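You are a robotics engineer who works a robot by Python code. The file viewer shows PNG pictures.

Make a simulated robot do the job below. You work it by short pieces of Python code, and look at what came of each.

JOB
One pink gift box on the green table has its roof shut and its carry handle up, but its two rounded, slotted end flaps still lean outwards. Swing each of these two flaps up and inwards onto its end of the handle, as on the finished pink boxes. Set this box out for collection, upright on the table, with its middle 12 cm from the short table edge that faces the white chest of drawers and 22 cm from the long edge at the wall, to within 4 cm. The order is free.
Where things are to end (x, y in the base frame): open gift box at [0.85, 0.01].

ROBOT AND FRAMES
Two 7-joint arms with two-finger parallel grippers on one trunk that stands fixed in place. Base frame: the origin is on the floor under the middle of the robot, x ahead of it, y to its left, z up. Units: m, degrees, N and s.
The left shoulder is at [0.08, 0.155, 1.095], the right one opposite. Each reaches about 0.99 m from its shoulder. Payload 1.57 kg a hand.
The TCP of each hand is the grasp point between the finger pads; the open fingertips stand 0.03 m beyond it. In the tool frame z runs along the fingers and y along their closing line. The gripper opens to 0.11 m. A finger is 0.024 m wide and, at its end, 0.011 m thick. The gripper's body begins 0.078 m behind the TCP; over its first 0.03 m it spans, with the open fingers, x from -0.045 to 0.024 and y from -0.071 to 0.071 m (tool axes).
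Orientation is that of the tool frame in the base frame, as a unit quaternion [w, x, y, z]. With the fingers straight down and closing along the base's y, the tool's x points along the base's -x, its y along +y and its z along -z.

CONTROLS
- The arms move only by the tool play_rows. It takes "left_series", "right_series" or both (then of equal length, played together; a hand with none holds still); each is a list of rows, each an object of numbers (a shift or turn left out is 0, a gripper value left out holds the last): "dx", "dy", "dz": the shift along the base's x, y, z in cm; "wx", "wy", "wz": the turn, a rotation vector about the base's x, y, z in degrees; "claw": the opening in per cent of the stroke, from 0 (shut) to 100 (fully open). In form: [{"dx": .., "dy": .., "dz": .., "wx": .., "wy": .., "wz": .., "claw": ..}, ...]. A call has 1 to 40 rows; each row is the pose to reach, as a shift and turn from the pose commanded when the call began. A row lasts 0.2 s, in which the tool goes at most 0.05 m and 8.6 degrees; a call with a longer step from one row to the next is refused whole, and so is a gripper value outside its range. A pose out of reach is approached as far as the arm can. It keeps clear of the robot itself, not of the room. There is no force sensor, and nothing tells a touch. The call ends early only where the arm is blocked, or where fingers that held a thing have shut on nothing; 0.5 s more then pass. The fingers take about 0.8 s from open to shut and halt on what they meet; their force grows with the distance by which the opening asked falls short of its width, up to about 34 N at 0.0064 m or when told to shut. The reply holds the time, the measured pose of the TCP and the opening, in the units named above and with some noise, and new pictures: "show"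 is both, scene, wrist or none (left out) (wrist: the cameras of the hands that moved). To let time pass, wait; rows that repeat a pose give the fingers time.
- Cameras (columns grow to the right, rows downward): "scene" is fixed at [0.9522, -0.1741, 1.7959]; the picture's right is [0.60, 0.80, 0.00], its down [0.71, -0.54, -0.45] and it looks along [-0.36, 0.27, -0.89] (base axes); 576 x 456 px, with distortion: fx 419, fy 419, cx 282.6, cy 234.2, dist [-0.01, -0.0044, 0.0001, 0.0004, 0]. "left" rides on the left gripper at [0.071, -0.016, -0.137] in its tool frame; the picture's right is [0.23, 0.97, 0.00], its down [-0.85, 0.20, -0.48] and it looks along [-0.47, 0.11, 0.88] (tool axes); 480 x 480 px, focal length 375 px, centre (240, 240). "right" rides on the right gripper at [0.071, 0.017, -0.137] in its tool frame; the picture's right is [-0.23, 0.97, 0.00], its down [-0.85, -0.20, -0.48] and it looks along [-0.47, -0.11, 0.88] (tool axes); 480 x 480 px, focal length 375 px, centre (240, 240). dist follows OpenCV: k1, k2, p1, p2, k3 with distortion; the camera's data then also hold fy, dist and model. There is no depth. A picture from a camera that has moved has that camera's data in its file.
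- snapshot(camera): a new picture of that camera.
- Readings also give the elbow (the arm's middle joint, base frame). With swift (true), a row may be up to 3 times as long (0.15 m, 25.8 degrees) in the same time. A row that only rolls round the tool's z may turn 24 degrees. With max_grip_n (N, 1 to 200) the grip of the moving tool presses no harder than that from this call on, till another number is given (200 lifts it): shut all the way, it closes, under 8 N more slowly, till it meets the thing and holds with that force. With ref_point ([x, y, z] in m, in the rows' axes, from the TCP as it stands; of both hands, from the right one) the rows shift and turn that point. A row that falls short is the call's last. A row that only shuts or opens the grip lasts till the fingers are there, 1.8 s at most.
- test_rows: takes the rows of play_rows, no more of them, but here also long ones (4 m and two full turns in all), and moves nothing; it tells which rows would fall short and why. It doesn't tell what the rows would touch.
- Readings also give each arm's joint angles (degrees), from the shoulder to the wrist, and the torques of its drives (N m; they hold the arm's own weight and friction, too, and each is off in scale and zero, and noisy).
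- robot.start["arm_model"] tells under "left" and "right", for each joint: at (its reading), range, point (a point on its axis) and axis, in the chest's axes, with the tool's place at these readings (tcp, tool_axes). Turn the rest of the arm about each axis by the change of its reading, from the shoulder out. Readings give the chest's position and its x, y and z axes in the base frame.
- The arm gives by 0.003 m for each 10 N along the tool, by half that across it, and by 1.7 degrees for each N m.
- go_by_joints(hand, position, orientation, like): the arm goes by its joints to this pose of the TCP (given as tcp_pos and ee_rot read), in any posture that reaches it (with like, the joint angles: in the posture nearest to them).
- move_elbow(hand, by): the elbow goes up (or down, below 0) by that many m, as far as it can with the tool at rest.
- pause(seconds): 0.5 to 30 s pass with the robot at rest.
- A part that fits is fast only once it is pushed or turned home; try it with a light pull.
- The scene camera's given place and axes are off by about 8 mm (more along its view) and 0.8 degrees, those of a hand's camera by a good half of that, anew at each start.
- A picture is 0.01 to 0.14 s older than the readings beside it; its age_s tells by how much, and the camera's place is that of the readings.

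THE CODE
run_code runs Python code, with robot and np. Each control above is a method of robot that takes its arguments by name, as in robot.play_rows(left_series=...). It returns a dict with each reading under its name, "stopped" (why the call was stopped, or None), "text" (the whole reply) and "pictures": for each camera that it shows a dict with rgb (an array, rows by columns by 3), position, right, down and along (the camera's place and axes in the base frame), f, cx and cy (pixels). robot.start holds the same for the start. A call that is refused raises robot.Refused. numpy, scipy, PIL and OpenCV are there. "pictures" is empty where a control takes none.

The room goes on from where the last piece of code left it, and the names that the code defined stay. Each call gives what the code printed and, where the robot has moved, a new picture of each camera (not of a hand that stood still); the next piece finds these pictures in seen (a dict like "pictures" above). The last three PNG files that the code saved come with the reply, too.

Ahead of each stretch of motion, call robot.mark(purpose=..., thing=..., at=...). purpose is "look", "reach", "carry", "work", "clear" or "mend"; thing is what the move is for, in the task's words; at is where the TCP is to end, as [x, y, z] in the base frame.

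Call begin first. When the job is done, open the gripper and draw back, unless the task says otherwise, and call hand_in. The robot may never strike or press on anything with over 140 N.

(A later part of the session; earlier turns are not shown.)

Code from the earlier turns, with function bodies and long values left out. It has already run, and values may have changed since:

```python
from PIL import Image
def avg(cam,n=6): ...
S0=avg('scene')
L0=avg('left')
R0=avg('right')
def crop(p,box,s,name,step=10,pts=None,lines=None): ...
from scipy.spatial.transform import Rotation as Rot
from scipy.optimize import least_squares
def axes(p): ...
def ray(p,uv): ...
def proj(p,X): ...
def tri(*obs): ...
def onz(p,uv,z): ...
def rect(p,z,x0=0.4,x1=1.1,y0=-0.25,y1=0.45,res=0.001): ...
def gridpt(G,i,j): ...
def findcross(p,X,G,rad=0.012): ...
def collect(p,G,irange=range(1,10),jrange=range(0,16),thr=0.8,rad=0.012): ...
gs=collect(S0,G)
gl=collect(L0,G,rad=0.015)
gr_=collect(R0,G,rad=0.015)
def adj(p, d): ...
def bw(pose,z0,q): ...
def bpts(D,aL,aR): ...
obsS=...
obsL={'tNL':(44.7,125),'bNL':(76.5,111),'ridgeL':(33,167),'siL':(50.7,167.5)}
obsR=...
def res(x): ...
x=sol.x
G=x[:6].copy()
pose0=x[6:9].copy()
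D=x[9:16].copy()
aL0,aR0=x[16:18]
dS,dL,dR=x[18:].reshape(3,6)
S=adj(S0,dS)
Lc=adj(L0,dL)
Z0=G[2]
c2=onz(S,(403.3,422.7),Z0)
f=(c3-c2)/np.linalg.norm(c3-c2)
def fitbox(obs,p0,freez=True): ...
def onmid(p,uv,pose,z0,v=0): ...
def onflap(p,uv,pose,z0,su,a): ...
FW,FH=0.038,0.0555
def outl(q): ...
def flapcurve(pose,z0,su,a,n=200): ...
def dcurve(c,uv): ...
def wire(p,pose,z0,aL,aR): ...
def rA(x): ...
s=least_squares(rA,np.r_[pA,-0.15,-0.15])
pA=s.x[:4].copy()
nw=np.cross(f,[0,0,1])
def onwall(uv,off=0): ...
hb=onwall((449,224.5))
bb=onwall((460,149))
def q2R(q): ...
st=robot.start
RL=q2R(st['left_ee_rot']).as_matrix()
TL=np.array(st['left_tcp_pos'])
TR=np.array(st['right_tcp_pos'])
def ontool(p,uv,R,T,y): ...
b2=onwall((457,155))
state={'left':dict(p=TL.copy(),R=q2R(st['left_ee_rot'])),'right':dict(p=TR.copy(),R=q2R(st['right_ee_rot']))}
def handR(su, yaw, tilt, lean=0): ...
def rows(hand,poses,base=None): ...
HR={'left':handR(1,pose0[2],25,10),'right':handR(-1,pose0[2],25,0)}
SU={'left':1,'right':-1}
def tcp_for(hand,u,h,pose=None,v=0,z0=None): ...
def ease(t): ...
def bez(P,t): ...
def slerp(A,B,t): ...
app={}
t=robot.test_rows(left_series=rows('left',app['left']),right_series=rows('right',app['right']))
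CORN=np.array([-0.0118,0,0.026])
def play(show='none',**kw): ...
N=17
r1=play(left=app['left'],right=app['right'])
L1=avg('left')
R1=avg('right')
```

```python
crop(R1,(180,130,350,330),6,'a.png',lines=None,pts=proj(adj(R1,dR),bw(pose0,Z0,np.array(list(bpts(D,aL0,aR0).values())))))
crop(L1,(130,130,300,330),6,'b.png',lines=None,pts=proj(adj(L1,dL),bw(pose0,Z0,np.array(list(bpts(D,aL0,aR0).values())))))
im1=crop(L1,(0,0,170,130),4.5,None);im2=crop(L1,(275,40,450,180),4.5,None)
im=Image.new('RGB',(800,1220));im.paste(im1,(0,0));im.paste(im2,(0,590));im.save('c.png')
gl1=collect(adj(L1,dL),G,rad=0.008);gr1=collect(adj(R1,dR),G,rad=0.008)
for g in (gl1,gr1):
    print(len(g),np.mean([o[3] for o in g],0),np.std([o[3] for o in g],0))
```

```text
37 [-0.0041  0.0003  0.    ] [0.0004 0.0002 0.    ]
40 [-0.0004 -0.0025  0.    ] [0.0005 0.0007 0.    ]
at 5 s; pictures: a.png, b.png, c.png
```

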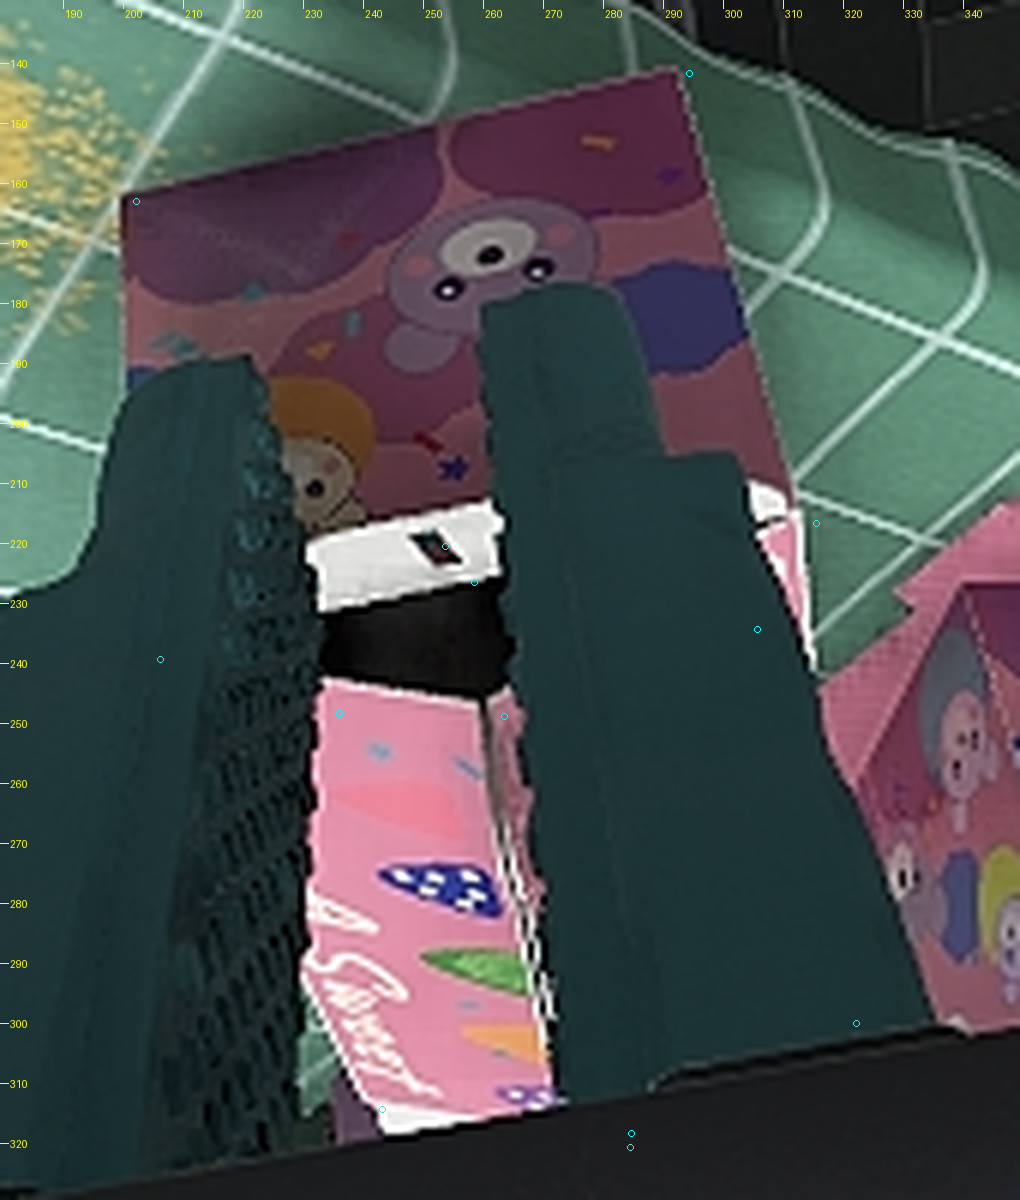

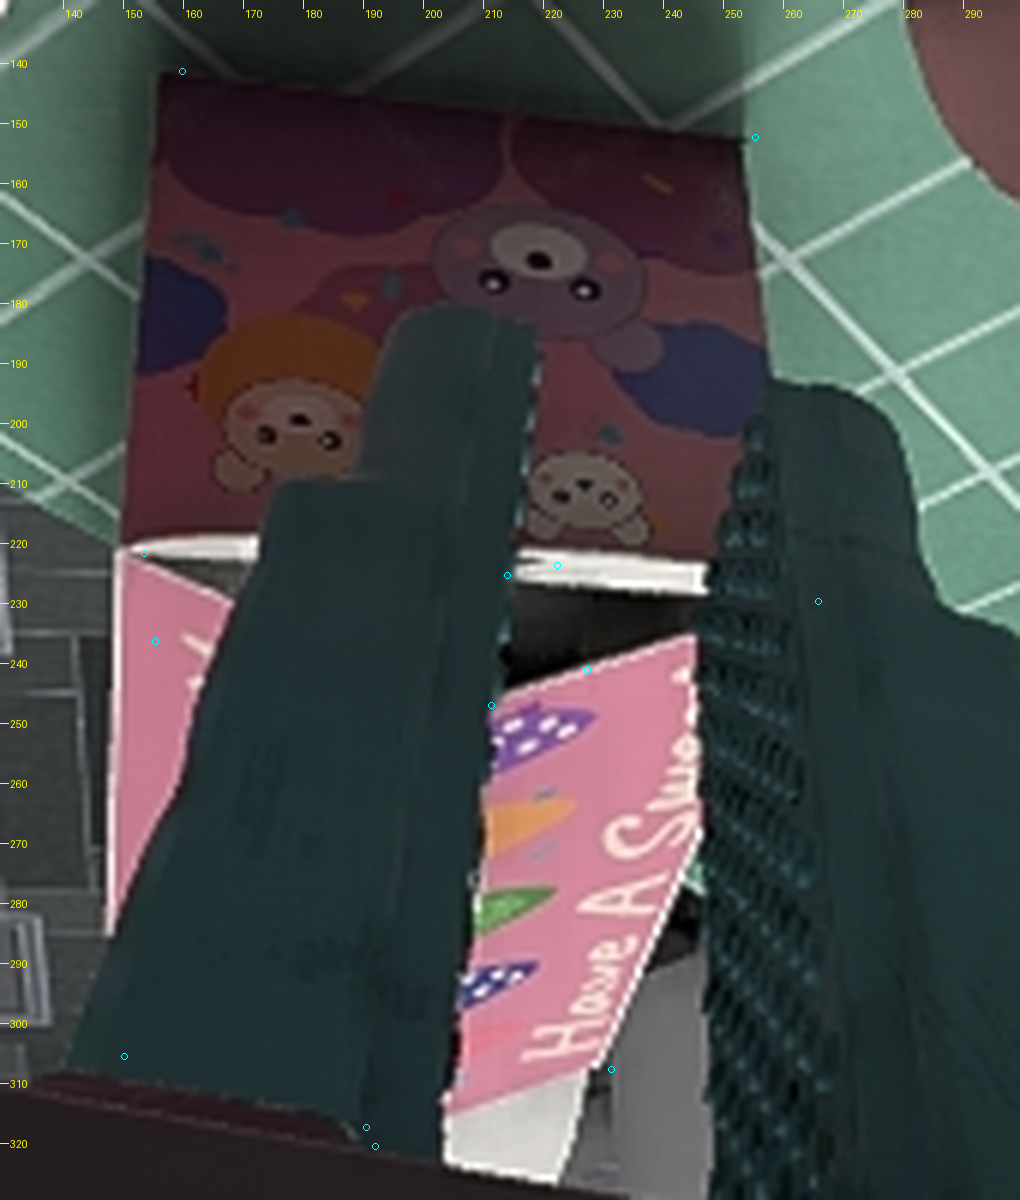

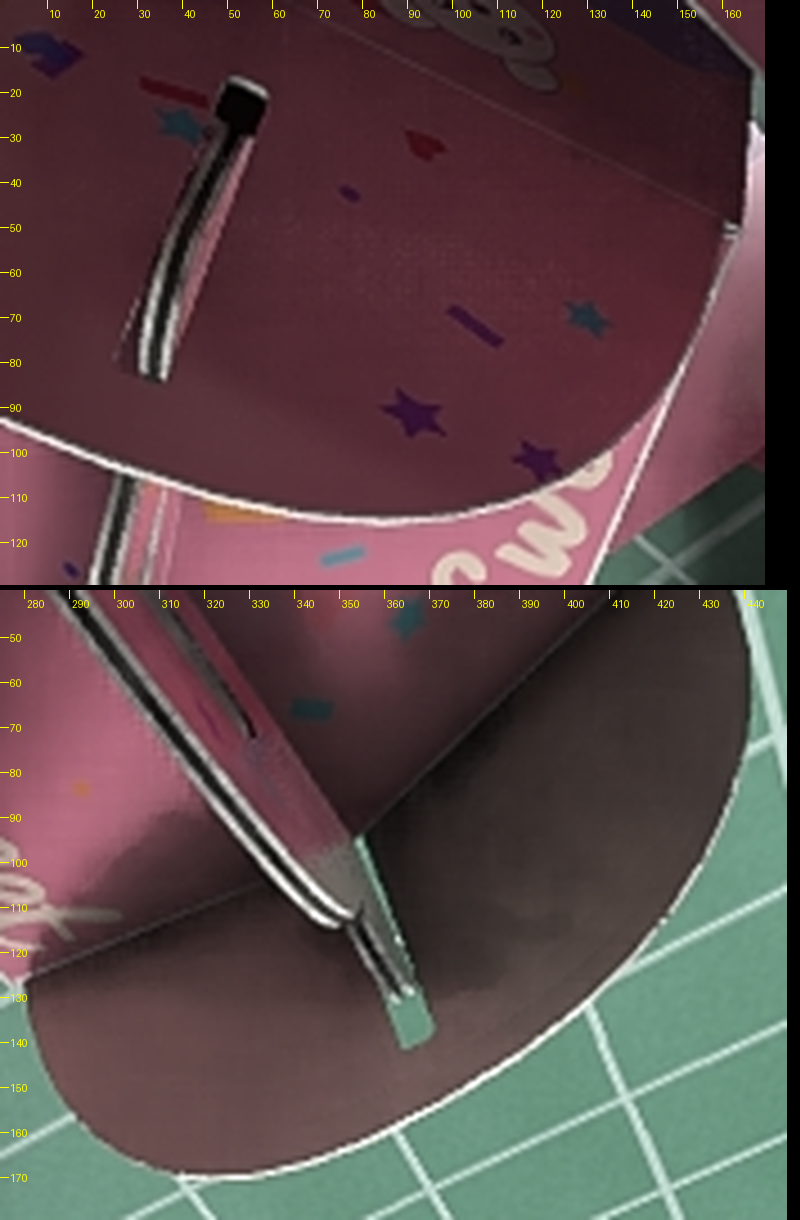

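```python
obsR1={'bFR':(199.5,162),'bNR':(292.3,140.7),'ridgeR':(260,246.3),'tNR':(312,214.5),'tFL':(240.5,314),'soR':(250.3,218),'siR':(254.5,224)}
obsL1={'bNL':(155.8,141.5),'bFL':(253,152.5),'tNL':(149,221),'tFR':(228,307.5)}
views=[(S0,0,gs,obsS),(L0,1,gl,obsL),(R0,2,gr_,obsR),(L1,1,gl1,obsL1),(R1,2,gr1,obsR1)]
edgeR0=[(460,100),(450,107),(440,119),(433,133),(430,150),(430,165),(433,173),(440,178.5),(450,179)]
def res2(x):
    Gx=x[:6];pose=x[6:9];Dx=x[9:16];aL,aR=x[16:18];ds=x[18:36].reshape(3,6);r=[]
    bp=bpts(Dx,aL,aR);ex=x[36:].reshape(-1,6)
    for n,(p,k,g,ob) in enumerate(views):
        q=adj(p,ds[k]+ex[n])
        if g: r+=list(((proj(q,np.array([gridpt(Gx,o[0],o[1]) for o in g]))-np.array([o[2] for o in g]))/0.4).ravel())
        for kk,uv in ob.items(): r+=list((proj(q,bw(pose,Gx[2],bp[kk]))[0]-uv)/0.6)
        r+=list(ex[n,:3]/0.0004)+list(ex[n,3:]/np.radians(0.08))
        if n==3: r.append((proj(q,bw(pose,Gx[2],(0,Dx[1]+FH*np.sin(aL),Dx[2]+FH*np.cos(aL))))[0,1]-221.5)/0.6)
        if n==4: r.append((proj(q,bw(pose,Gx[2],(0,-Dx[1]-FH*np.sin(aR),Dx[2]+FH*np.cos(aR))))[0,1]-216)/0.6)
    for k,sg in enumerate((1,.55,.55)): r+=list(ds[k,:3]/(0.005*sg))+list(ds[k,3:]/np.radians(0.5*sg))
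    return np.array(r)
sol=least_squares(res2,np.r_[x[:36],np.zeros(30)],x_scale=0.01);x=sol.x
sd=np.sqrt(np.diag(np.linalg.inv(sol.jac.T@sol.jac)))
print(np.sqrt(np.mean(sol.fun**2)),abs(sol.fun).max());print('G',x[:6],sd[:6]);print('pose',x[6:9],sd[6:9]);print('D',x[9:16],sd[9:16]);print(np.degrees(x[16:18]),np.degrees(sd[16:18]));print(x[18:].reshape(-1,6))
G=x[:6].copy();pose0=x[6:9].copy();D=x[9:16].copy();aL0,aR0=x[16:18];dS,dL,dR=x[18:36].reshape(3,6);Z0=G[2]
S=adj(S0,dS);Lc=adj(L0,dL);Rc=adj(R0,dR);L1c=adj(L1,dL);R1c=adj(R1,dR)
print([ontool(Lc,uv,RL,TL,-0.055)[[0,2]] for uv in [(116.5,162),(113.5,208),(49,296),(57,222)]])
print([ontool(Lc,uv,RL,TL,0.055)[[0,2]] for uv in [(351,214),(334.5,253),(378.5,354),(438,348)]])
def rA(x):
    o=[];bp=bpts(D,x[4],x[5])
    for p,ob in [(Lc,{'tNR':(75,1.5),'tNL':(206,93.5),'tFR':(41,83.5)}),(S,{'tFR':(286.5,229.5),'tFL':(332.5,217.3),'bFR':(286,242)}),(L1c,{'tFL':(163.5,49.5),'siL':(54,17.5),'soL':(31.5,83)})]:
        for k,uv in ob.items(): o+=list(proj(p,bw(x[:3],x[3],bp[k]))[0]-uv)
    c=proj(Lc,flapcurve(x[:3],x[3],-1,x[5]))
    o+=[dcurve(c,np.array(uv)) for uv in [(55,12.5),(47,23),(40,35),(34,48),(29,62),(27,75),(28.5,82)]]
    c=proj(Lc,flapcurve(x[:3],x[3],1,x[4]))
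    o+=[dcurve(c,np.array(uv)) for uv in [(198,101),(187,115),(176,132),(168,146),(161,160)]]
    c=proj(L1c,flapcurve(x[:3],x[3],1,x[4]))
    o+=[dcurve(c,np.array(uv)) for uv in [(0,93),(20,102),(50,112),(85,115.5),(120,108),(140,94)]]
    return np.array(o)
s=least_squares(rA,np.r_[pA,-0.1,-0.1]);print(s.x[:4],np.degrees(s.x[4:]),s.fun.round(1));pA=s.x[:4]
for uv in [(38.5,49.5),(40,48),(52,55),(55,59),(63,68),(80,80),(110,99),(140,118),(160,127),(168,130),(177,136.5),(52,45)]: print(uv,onmid(Lc,uv,pA,pA[3]))
for uv in [(0,171),(13,172),(17,174),(25,174.5),(33,167)]: print(uv,onmid(Lc,uv,pose0,Z0))
```

```text
0.419201562879818 2.1255070435306798
G [ 0.8013 -0.1625  0.7224  0.7865  0.0393  0.032 ] [0.001  0.001  0.0014 0.0024 0.0001 0.0001]
pose [ 0.6269  0.0833 -0.0374] [0.0006 0.0005 0.0027]
D [0.0393 0.0651 0.0801 0.095  0.0122 0.0461 0.0614] [0.0002 0.0003 0.0004 0.0007 0.0006 0.0008 0.0006]
[55.1212 58.3481] [0.4495 0.4091]
[[ 0.0003  0.0009  0.0056 -0.002   0.0035 -0.0047]
 [ 0.0032 -0.0003 -0.0005 -0.0009  0.0056 -0.0023]
 [-0.0008  0.0026 -0.0009 -0.0002 -0.0049 -0.0071]
 [ 0.      0.      0.     -0.0001  0.0001 -0.0001]
 [-0.0001  0.0001  0.0001 -0.0004 -0.0007 -0.0004]
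 [-0.0002 -0.0001  0.0001  0.0002 -0.001  -0.0009]
 [ 0.0001 -0.0001 -0.0001  0.0003  0.0011  0.0002]
 [ 0.0002  0.0002 -0.0001 -0.0002  0.0005  0.0003]]
[array([0.0114, 0.0288]), array([-0.0124,  0.0302]), array([-0.0121, -0.04  ]), array([ 0.0119, -0.0343])]
[array([0.0137, 0.0229]), array([-0.0082,  0.0232]), array([-0.0086, -0.0436]), array([ 0.0143, -0.0634])]
[ 0.5383  0.2221 -0.3657  0.7239] [-5.8681 -6.7196] [-1.1 -1.  -0.   0.5 -0.5  0.4 -0.2 -0.   0.3  0.4 -0.   0.6  0.1 -0.8  0.3 -0.8 -2.7 -2.9  0.4  0.3 -0.2 -0.6 -0.6  0.3  1.2  0.2  0.5  0.7  1.   1.3  0.2
 -1.  -1.1  1.1  2.7  2.3]
(38.5, 49.5) [-0.0599  0.1245]
(40, 48) [-0.0615  0.1187]
(52, 55) [-0.0525  0.1166]
(55, 59) [-0.0478  0.1215]
(63, 68) [-0.0374  0.1304]
(80, 80) [-0.0224  0.1325]
(110, 99) [0.0029 0.1314]
(140, 118) [0.0296 0.1302]
(160, 127) [0.0463 0.12  ]
(168, 130) [0.0531 0.1141]
(177, 136.5) [0.0625 0.1157]
(52, 45) [-0.0643  0.0908]
(0, 171) [0.0444 0.1206]
(13, 172) [0.0536 0.116 ]
(17, 174) [0.0582 0.1181]
(25, 174.5) [0.0639 0.115 ]
(33, 167) [0.0614 0.0942]
at 5 s; pictures: none, as the robot has not moved
```

```python
HR={'left':handR(1,pose0[2],25,10),'right':handR(-1,pose0[2],25,0)}
def corner(a):
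    ar=np.radians(a);t=np.radians(25)
    if a>25:
        s_=0.0115+0.003*(a-25)/33
        return np.array([D[1]+0.0555*np.sin(ar)-s_*np.sin(t)+0.0004,D[2]+0.0555*np.cos(ar)-s_*np.cos(t)])
    r=0.044
    return np.array([D[1]+r*np.sin(ar)+0.0004,D[2]+r*np.cos(ar)])
uh=[(0.1245,0.123),(0.1215,0.114),(0.117,0.105),(0.112,0.099)]+[corner(a) for a in (57,53,48.5,44,39.5,35,30.5,26,21.5,17,13,9.5,6.5,4,2.5)]
print(np.array(uh))
mv={h:[(tcp_for(h,*q),HR[h],None) for q in uh] for h in HR}
robot.mark(purpose='work',thing='end flaps of the open gift box',at=[float(v) for v in mv['right'][-1][0]])
r2=play(**mv)
S2=avg('scene');L2=avg('left');R2=avg('right')
crop(S2,(225,210,345,320),9,'a.png',lines=None,pts=proj(S,bw(pose0,Z0,np.array(list(bpts(D,.04,.04).values())))))
```

```text
[[0.1245 0.123 ]
 [0.1215 0.114 ]
 [0.117  0.105 ]
 [0.112  0.099 ]
 [0.106  0.0973]
 [0.1039 0.1008]
 [0.1013 0.1045]
 [0.0985 0.108 ]
 [0.0954 0.1113]
 [0.0921 0.1143]
 [0.0886 0.117 ]
 [0.085  0.1195]
 [0.0816 0.121 ]
 [0.0784 0.1222]
 [0.0754 0.123 ]
 [0.0728 0.1235]
 [0.0705 0.1238]
 [0.0686 0.124 ]
 [0.0674 0.1241]]
left err mm [-0.5212  0.0969  0.1404] deg [-0.0518  0.1996 -0.0993]
right err mm [-1.282  -1.7643  0.6581] deg [ 0.167   0.2066 -0.3012]
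time: 8.7
left_tcp_pos: [0.6265, 0.1726, 0.8649]
left_ee_rot: [0.21, 0.714, 0.661, -0.098]
left_grip_width: 0.0164
left_joint angles: [37.0, 46.3, 32.8, 102.7, -9.8, 32.1, -100.9]
left_joint torques: [-1.9, -22.3, 5.94, -4.93, 0.56, -0.08, 0.12]
left_elbow: [0.3379, 0.3595, 1.3122]
right_tcp_pos: [0.6223, -0.0075, 0.8657]
right_ee_rot: [0.156, -0.675, 0.705, 0.152]
right_grip_width: 0.0165
right_joint angles: [15.0, 48.7, 27.6, 100.1, -8.3, 32.8, -77.1]
right_joint torques: [-2.14, -16.54, 3.91, -3.69, 0.25, -0.01, -0.12]
right_elbow: [0.3892, -0.2537, 1.3136]
left joints allow a turn about the tool's z of: [110.0, -330.0]
right joints allow a turn about the tool's z of: [300.0, -140.0]
chest position: [0.0841, -0.0004, 1.0942]
chest axes: [[1.0, 0.0, -0.0038], [0.0, 1.0, -0.0005], [0.0038, 0.0005, 1.0]]
at 9 s; pictures: scene, right, left, a.png
```

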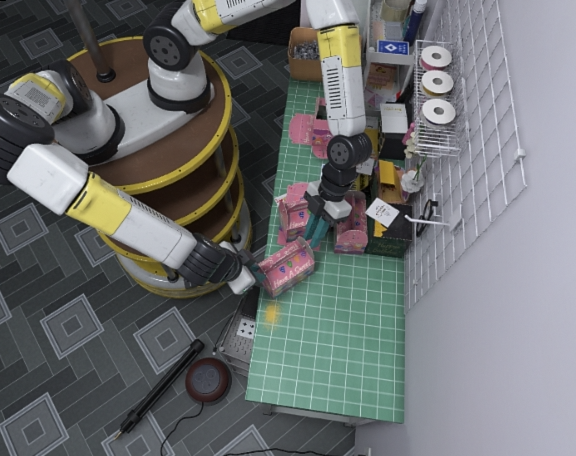

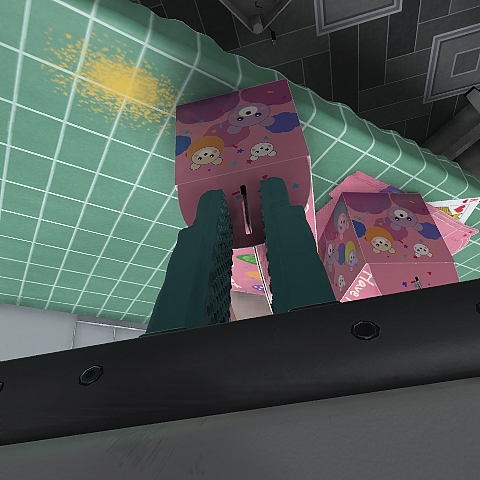

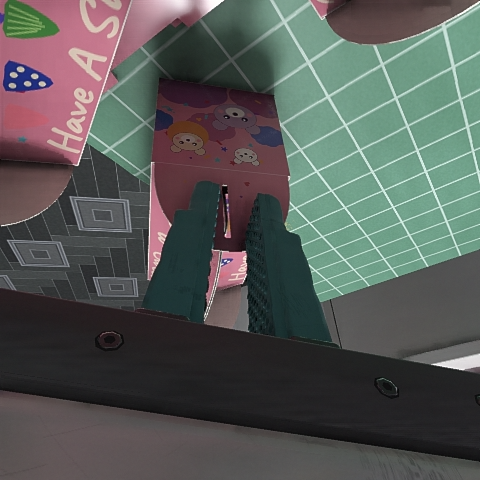

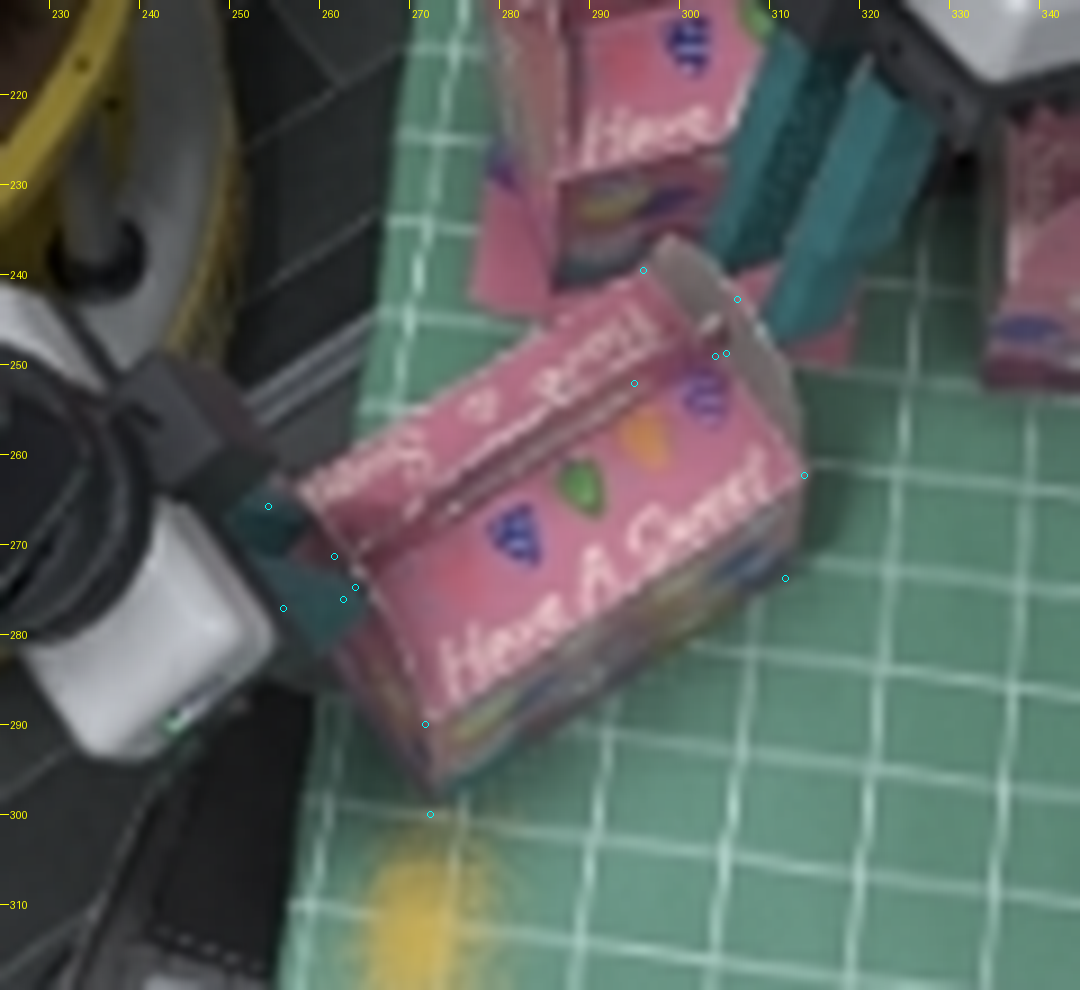

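```python
def vis(k): 
    b=bpts(D,.04,.04);return np.array([b[n] for n in b if n.endswith(k)])
crop(R2,(160,70,330,290),5.5,'a.png',pts=proj(adj(R2,dR),bw(pose0,Z0,vis('R'))))
crop(L2,(135,70,305,290),5.5,'b.png',pts=proj(adj(L2,dL),bw(pose0,Z0,vis('L'))))
im=Image.new('RGB',(1120,1260));im.paste(crop(R2,(228,178,268,268),14,None),(0,0));im.paste(crop(L2,(210,178,250,268),14,None),(560,0));im.save('c.png')
```

```text
at 9 s; pictures: a.png, b.png, c.png
```

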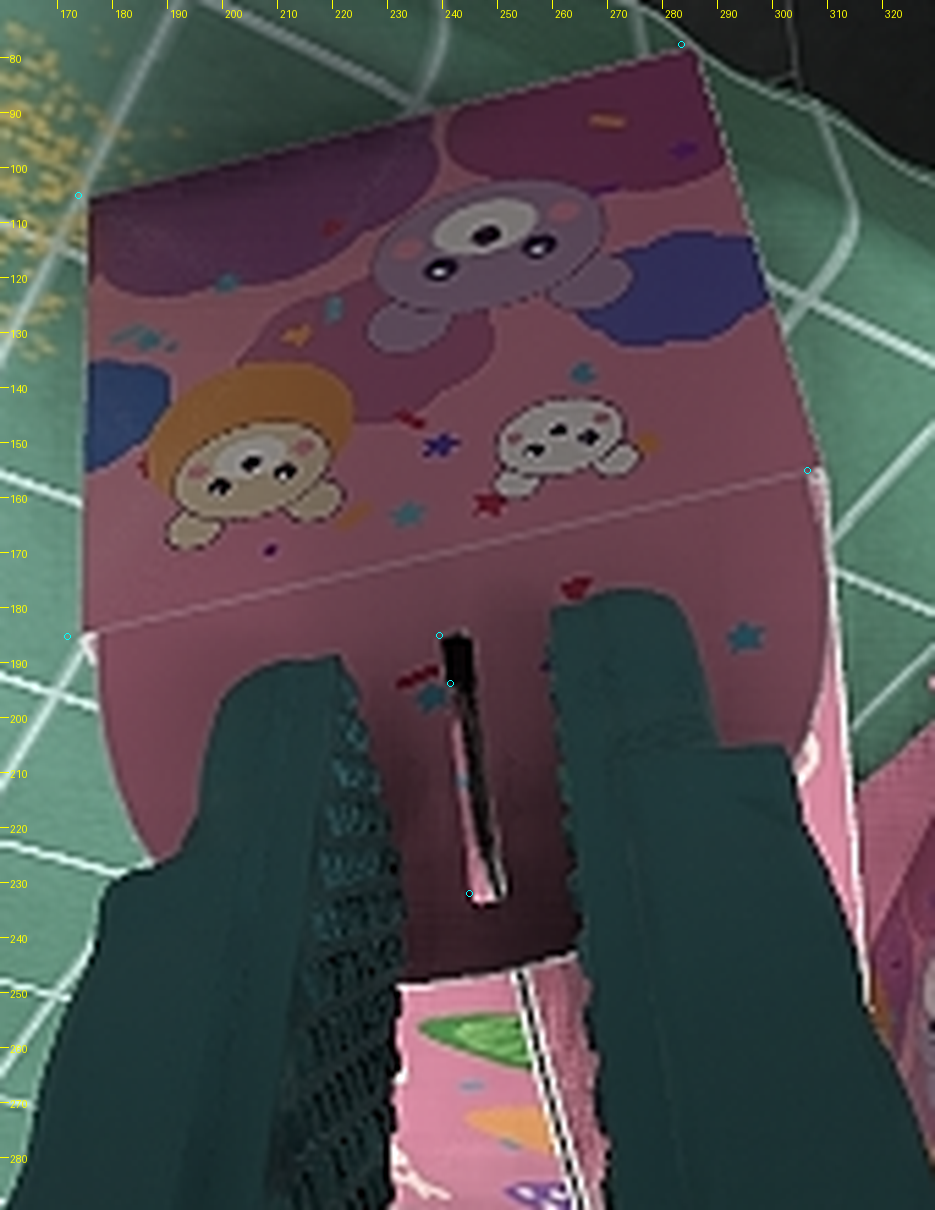

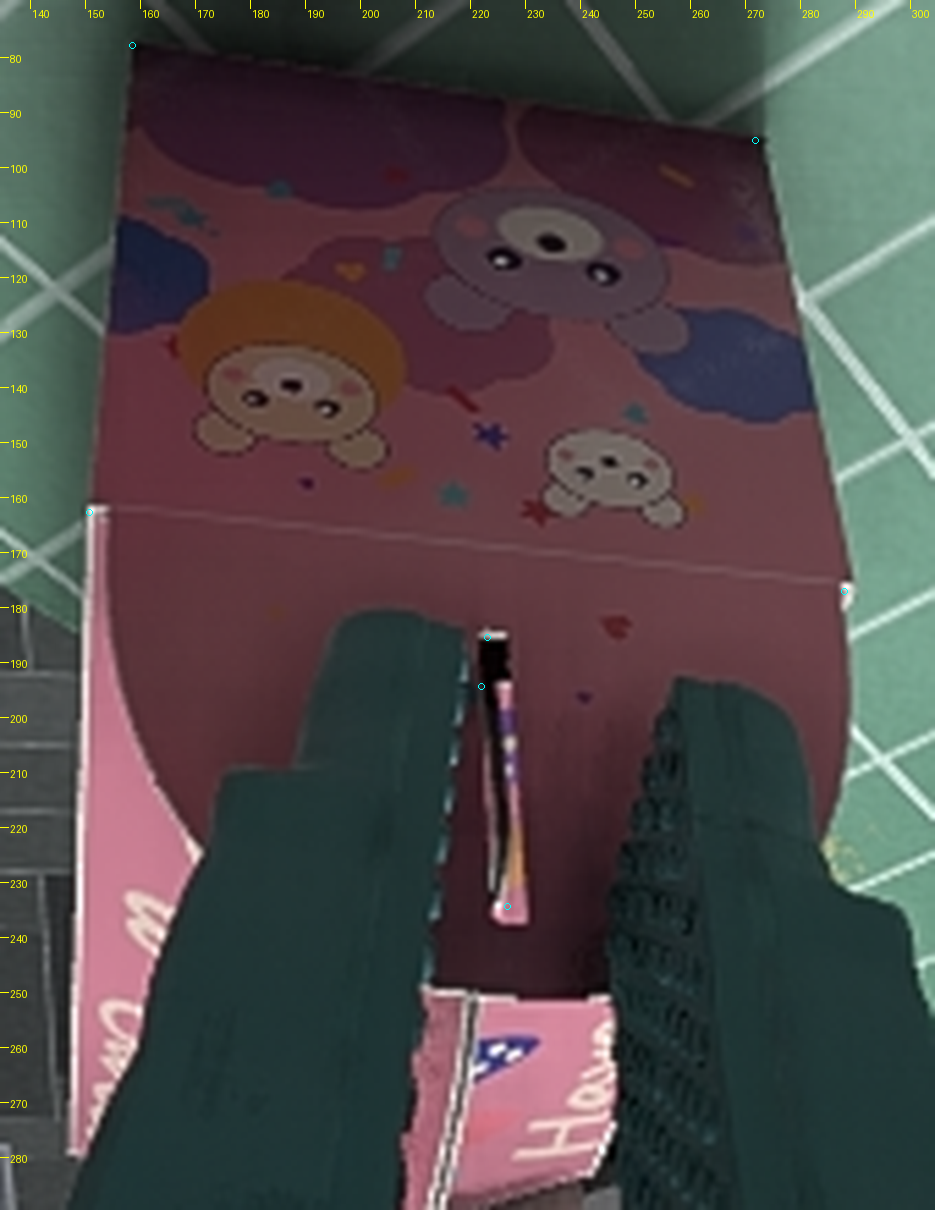

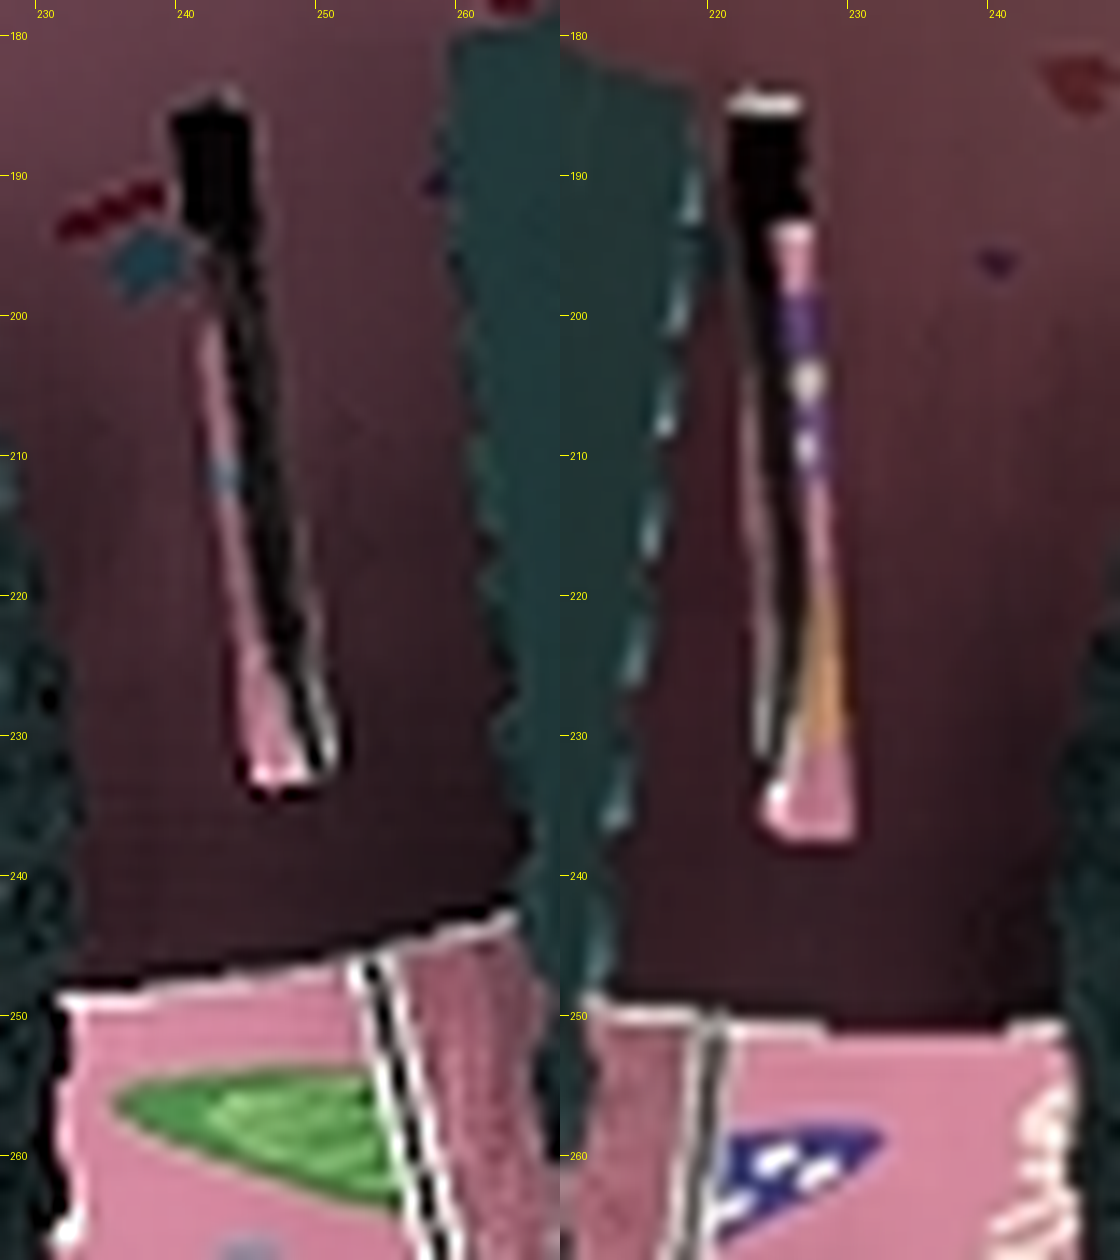

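```python
def fitend(p,d,m,corners,si,so,top):
    su=1 if m=='L' else -1
    def r(x):
        q=adj(p,d);q['position']=q['position']+x[:3];b=bpts(D,x[3],x[3]);o=[]
        for k,uv in {**corners,'si':si,'so':so}.items(): o+=list(proj(q,bw(pose0,Z0,b[k+m]))[0]-uv)
        c=proj(q,flapcurve(pose0,Z0,su,x[3]));o+=[dcurve(c,np.array(uv)) for uv in top]
        return np.r_[o,x[:3]/0.003]
    s=least_squares(r,np.zeros(4),x_scale=0.01);print(m,'box shift mm',-s.x[:3]*1000,'angle',np.degrees(s.x[3]),s.fun.round(1))
fitend(R2,dR,'R',{'bF':(175.7,106),'bN':(286,78.3),'tF':(174.3,184.7),'tN':(309,154.5)},(242.5,184.5),(248,233.5),[(233,249),(245,247.7),(263,243)])
fitend(L2,dL,'L',{'bN':(158.8,78),'bF':(273.2,94.7),'tN':(150.3,161.7),'tF':(289.3,175.5)},(224,184.5),(227.3,237.3),[(213,249.5),(228,251),(244,251)])
```

```text
R box shift mm [-1.4022  0.7359 -0.2499] angle 2.2180982929308883 [ 0.4 -0.8 -0.6 -0.5  0.3  0.5 -0.2  0.5 -0.4  0.5  0.  -1.6 -0.4 -0.1 -0.8  0.5 -0.2  0.1]
L box shift mm [0.294  0.7811 0.2012] angle 0.5638092651017422 [ 0.2 -1.  -0.6 -0.4  0.9  0.2 -0.3  0.8 -0.1  0.7 -0.2 -1.8  0.4  0.4  0.6 -0.1 -0.3 -0.1]
at 9 s; pictures: none, as the robot has not moved
```

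```python
u_now={'left':0.0674,'right':0.0674}
def press(du,fr=(0.3,0.65,0.9,1.0)):
    mv={h:[(tcp_for(h,u_now[h]-du[h]*k,0.124),HR[h],None) for k in fr] for h in HR}
    for h in HR:u_now[h]-=du[h]
    return mv
mv=press({'left':0.0056,'right':0.0068})
robot.mark(purpose='work',thing='end flaps of the open gift box',at=[float(v) for v in mv['right'][-1][0]])
r3=play(**mv)
S3=avg('scene');L3=avg('left');R3=avg('right')
def show(R_,L_):
    crop(R_,(160,55,330,285),5.5,'a.png');crop(L_,(135,55,305,285),5.5,'b.png')
    im=Image.new('RGB',(1120,1260));im.paste(crop(R_,(228,168,268,258),14,None),(0,0));im.paste(crop(L_,(210,168,250,258),14,None),(560,0));im.save('c.png')
show(R3,L3)
```

```text
left err mm [-1.7104 -0.7682 -0.5006] deg [-0.0518  0.1996 -0.0993]
right err mm [-2.8377 -1.0984  0.0172] deg [ 0.167   0.2066 -0.3012]
time: 9.7
left_tcp_pos: [0.6251, 0.1661, 0.8642]
left_ee_rot: [0.21, 0.714, 0.661, -0.098]
left_grip_width: 0.0164
left_joint angles: [36.3, 46.3, 32.6, 103.1, -9.8, 31.6, -100.3]
left_joint torques: [-2.23, -22.22, 5.71, -4.86, 0.46, -0.18, 0.14]
left_elbow: [0.3386, 0.3548, 1.311]
right_tcp_pos: [0.621, -0.0, 0.865]
right_ee_rot: [0.156, -0.675, 0.705, 0.152]
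right_grip_width: 0.0165
right_joint angles: [14.2, 48.9, 27.5, 99.9, -8.3, 32.6, -76.5]
right_joint torques: [-1.88, -15.84, 4.42, -3.28, 0.2, 0.1, -0.09]
right_elbow: [0.3886, -0.2497, 1.3149]
left joints allow a turn about the tool's z of: [110.0, -330.0]
right joints allow a turn about the tool's z of: [300.0, -140.0]
chest position: [0.0842, -0.0004, 1.0942]
chest axes: [[1.0, 0.0, -0.0038], [0.0, 1.0, -0.0005], [0.0038, 0.0005, 1.0]]
at 10 s; pictures: scene, right, left, a.png, b.png, c.png
```

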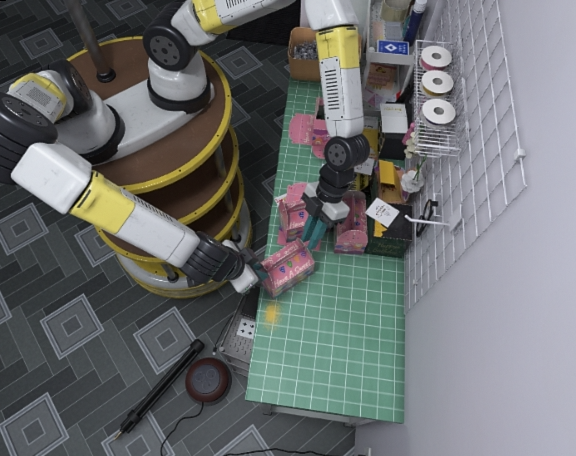

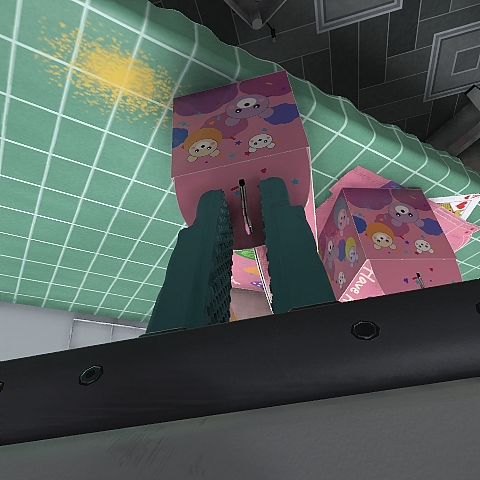

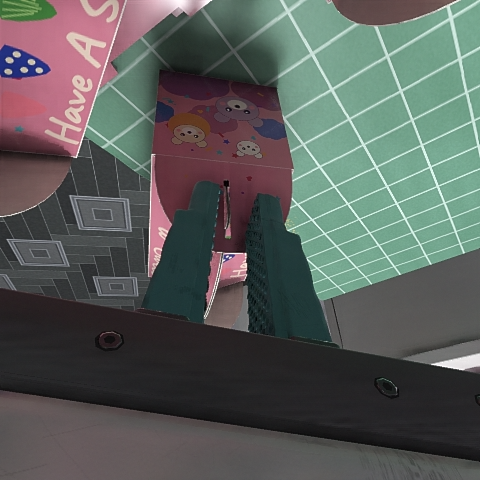

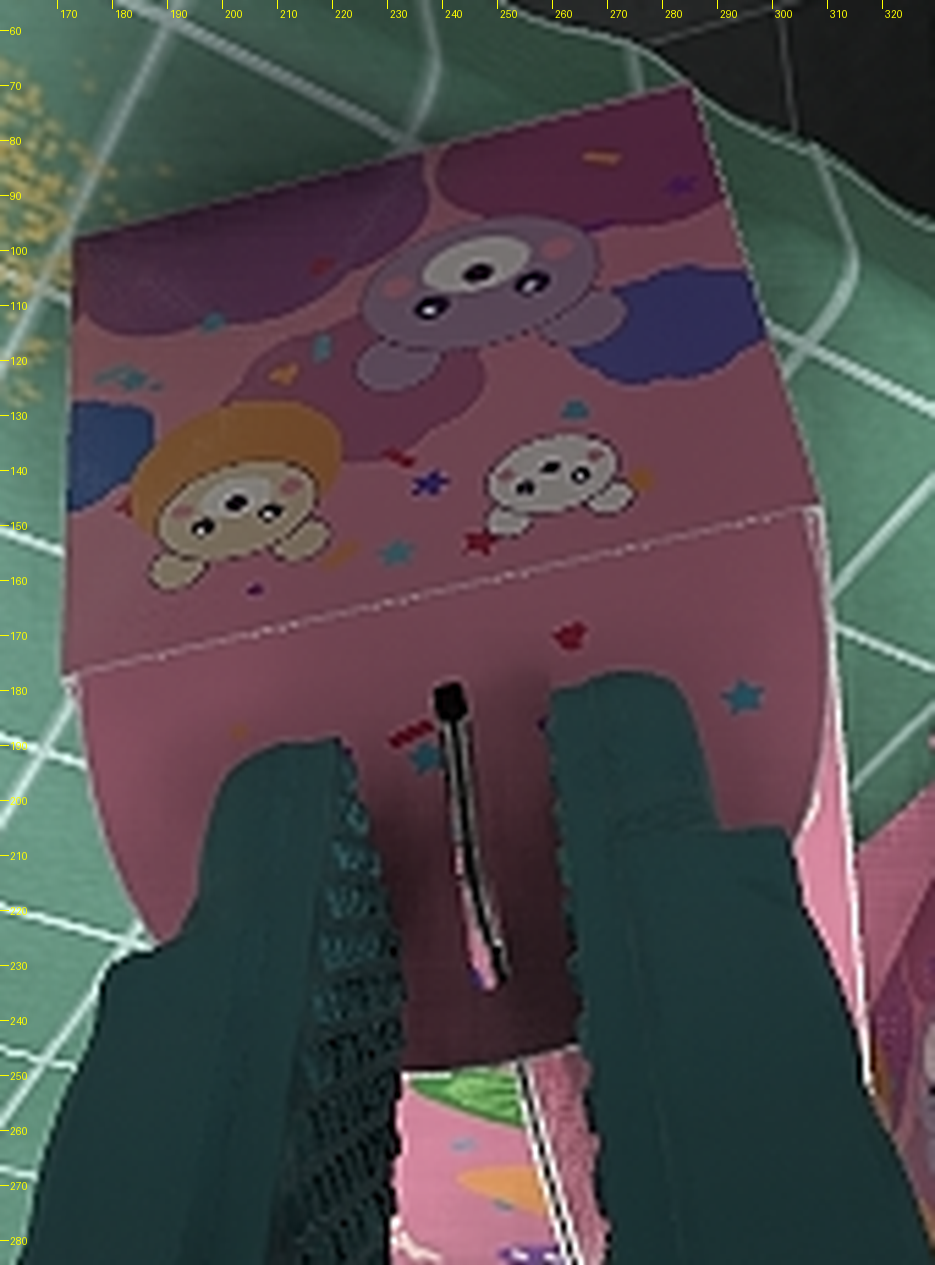

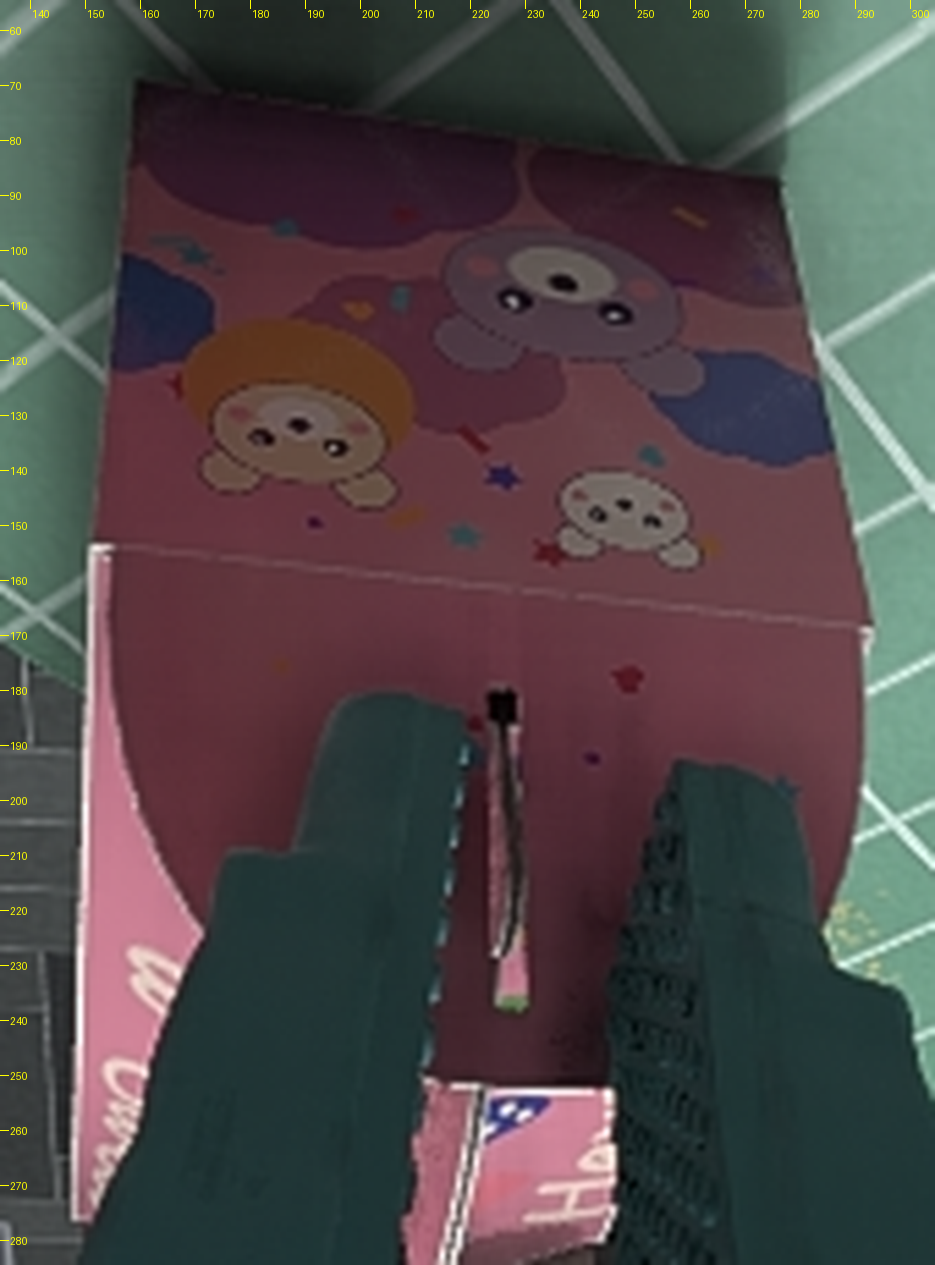

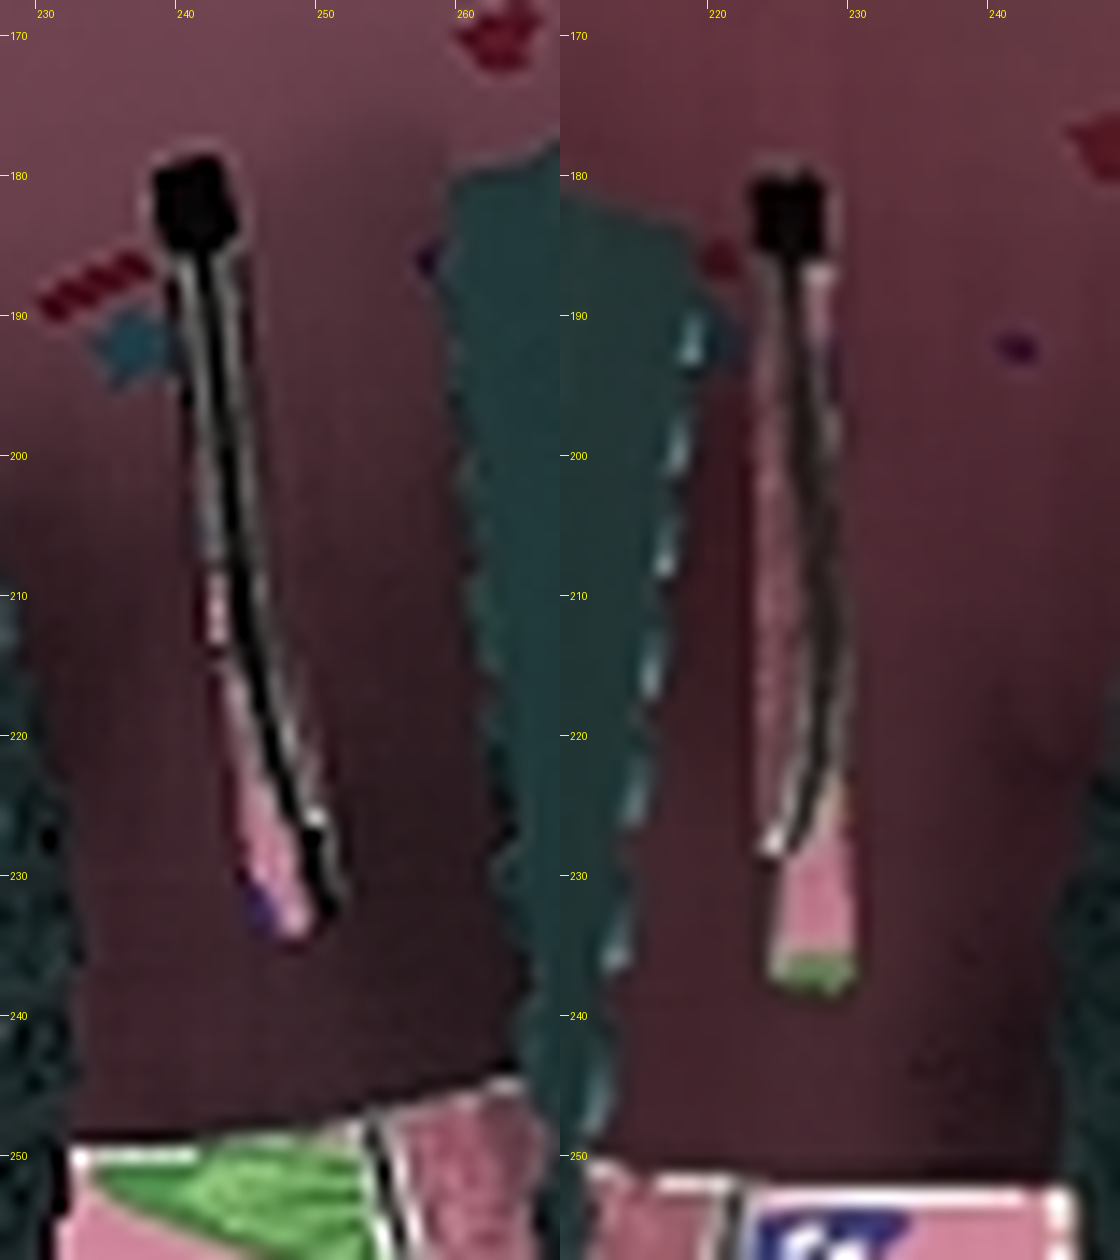

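```python
fitend(R3,dR,'R',{'bF':(173,98),'bN':(285.5,69.8),'tF':(170.7,177.5),'tN':(309,146)},(241,178.5),(248.3,234),[(233,250),(245,249),(263,245)])
fitend(L3,dL,'L',{'bN':(159,69.3),'bF':(276.3,87),'tN':(150.7,153.5),'tF':(293.2,168.7)},(225.7,179.5),(227.5,238),[(213,251),(228,252.3),(244,252.7)])
for r in (r1,r2,r3): print(r['left_joint torques'],r['right_joint torques'])
for p,q in((L2,L3),(R2,R3)): print((q['position']-p['position'])*1000)
# finished flap A seen by the right camera
crop(R3,(325,180,470,300),7,'a.png',lines=wire(adj(R3,dR),pA[:3],pA[3],-.1,-.1)[-3:])
crop(S3,(240,225,330,305),11,'b.png')
```

```text
R box shift mm [-2.4933  0.71    1.009 ] angle -5.668114645622211 [ 0.3 -0.4 -0.7 -0.5  0.3  0.3 -0.3  0.4 -0.2  0.7  0.2 -2.1 -0.8 -0.4 -0.4  0.8 -0.2 -0.3]
L box shift mm [1.0999 1.5185 0.0997] angle -7.190870127541494 [ 0.1 -0.6 -1.  -0.2  0.7  0.3 -0.2  0.4  0.   0.3  0.1 -2.2  0.6  0.8  0.5 -0.4 -0.5 -0. ]
[-1.57, -22.82, 5.53, -5.49, 0.53, 0.05, 0.12] [-1.9, -15.79, 4.69, -3.7, 0.13, 0.06, -0.17]
[-1.9, -22.3, 5.94, -4.93, 0.56, -0.08, 0.12] [-2.14, -16.54, 3.91, -3.69, 0.25, -0.01, -0.12]
[-2.23, -22.22, 5.71, -4.86, 0.46, -0.18, 0.14] [-1.88, -15.84, 4.42, -3.28, 0.2, 0.1, -0.09]
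[ 0.4 -6.6 -0.8]
[-0.7  6.7  1. ]
at 10 s; pictures: a.png, b.png
```

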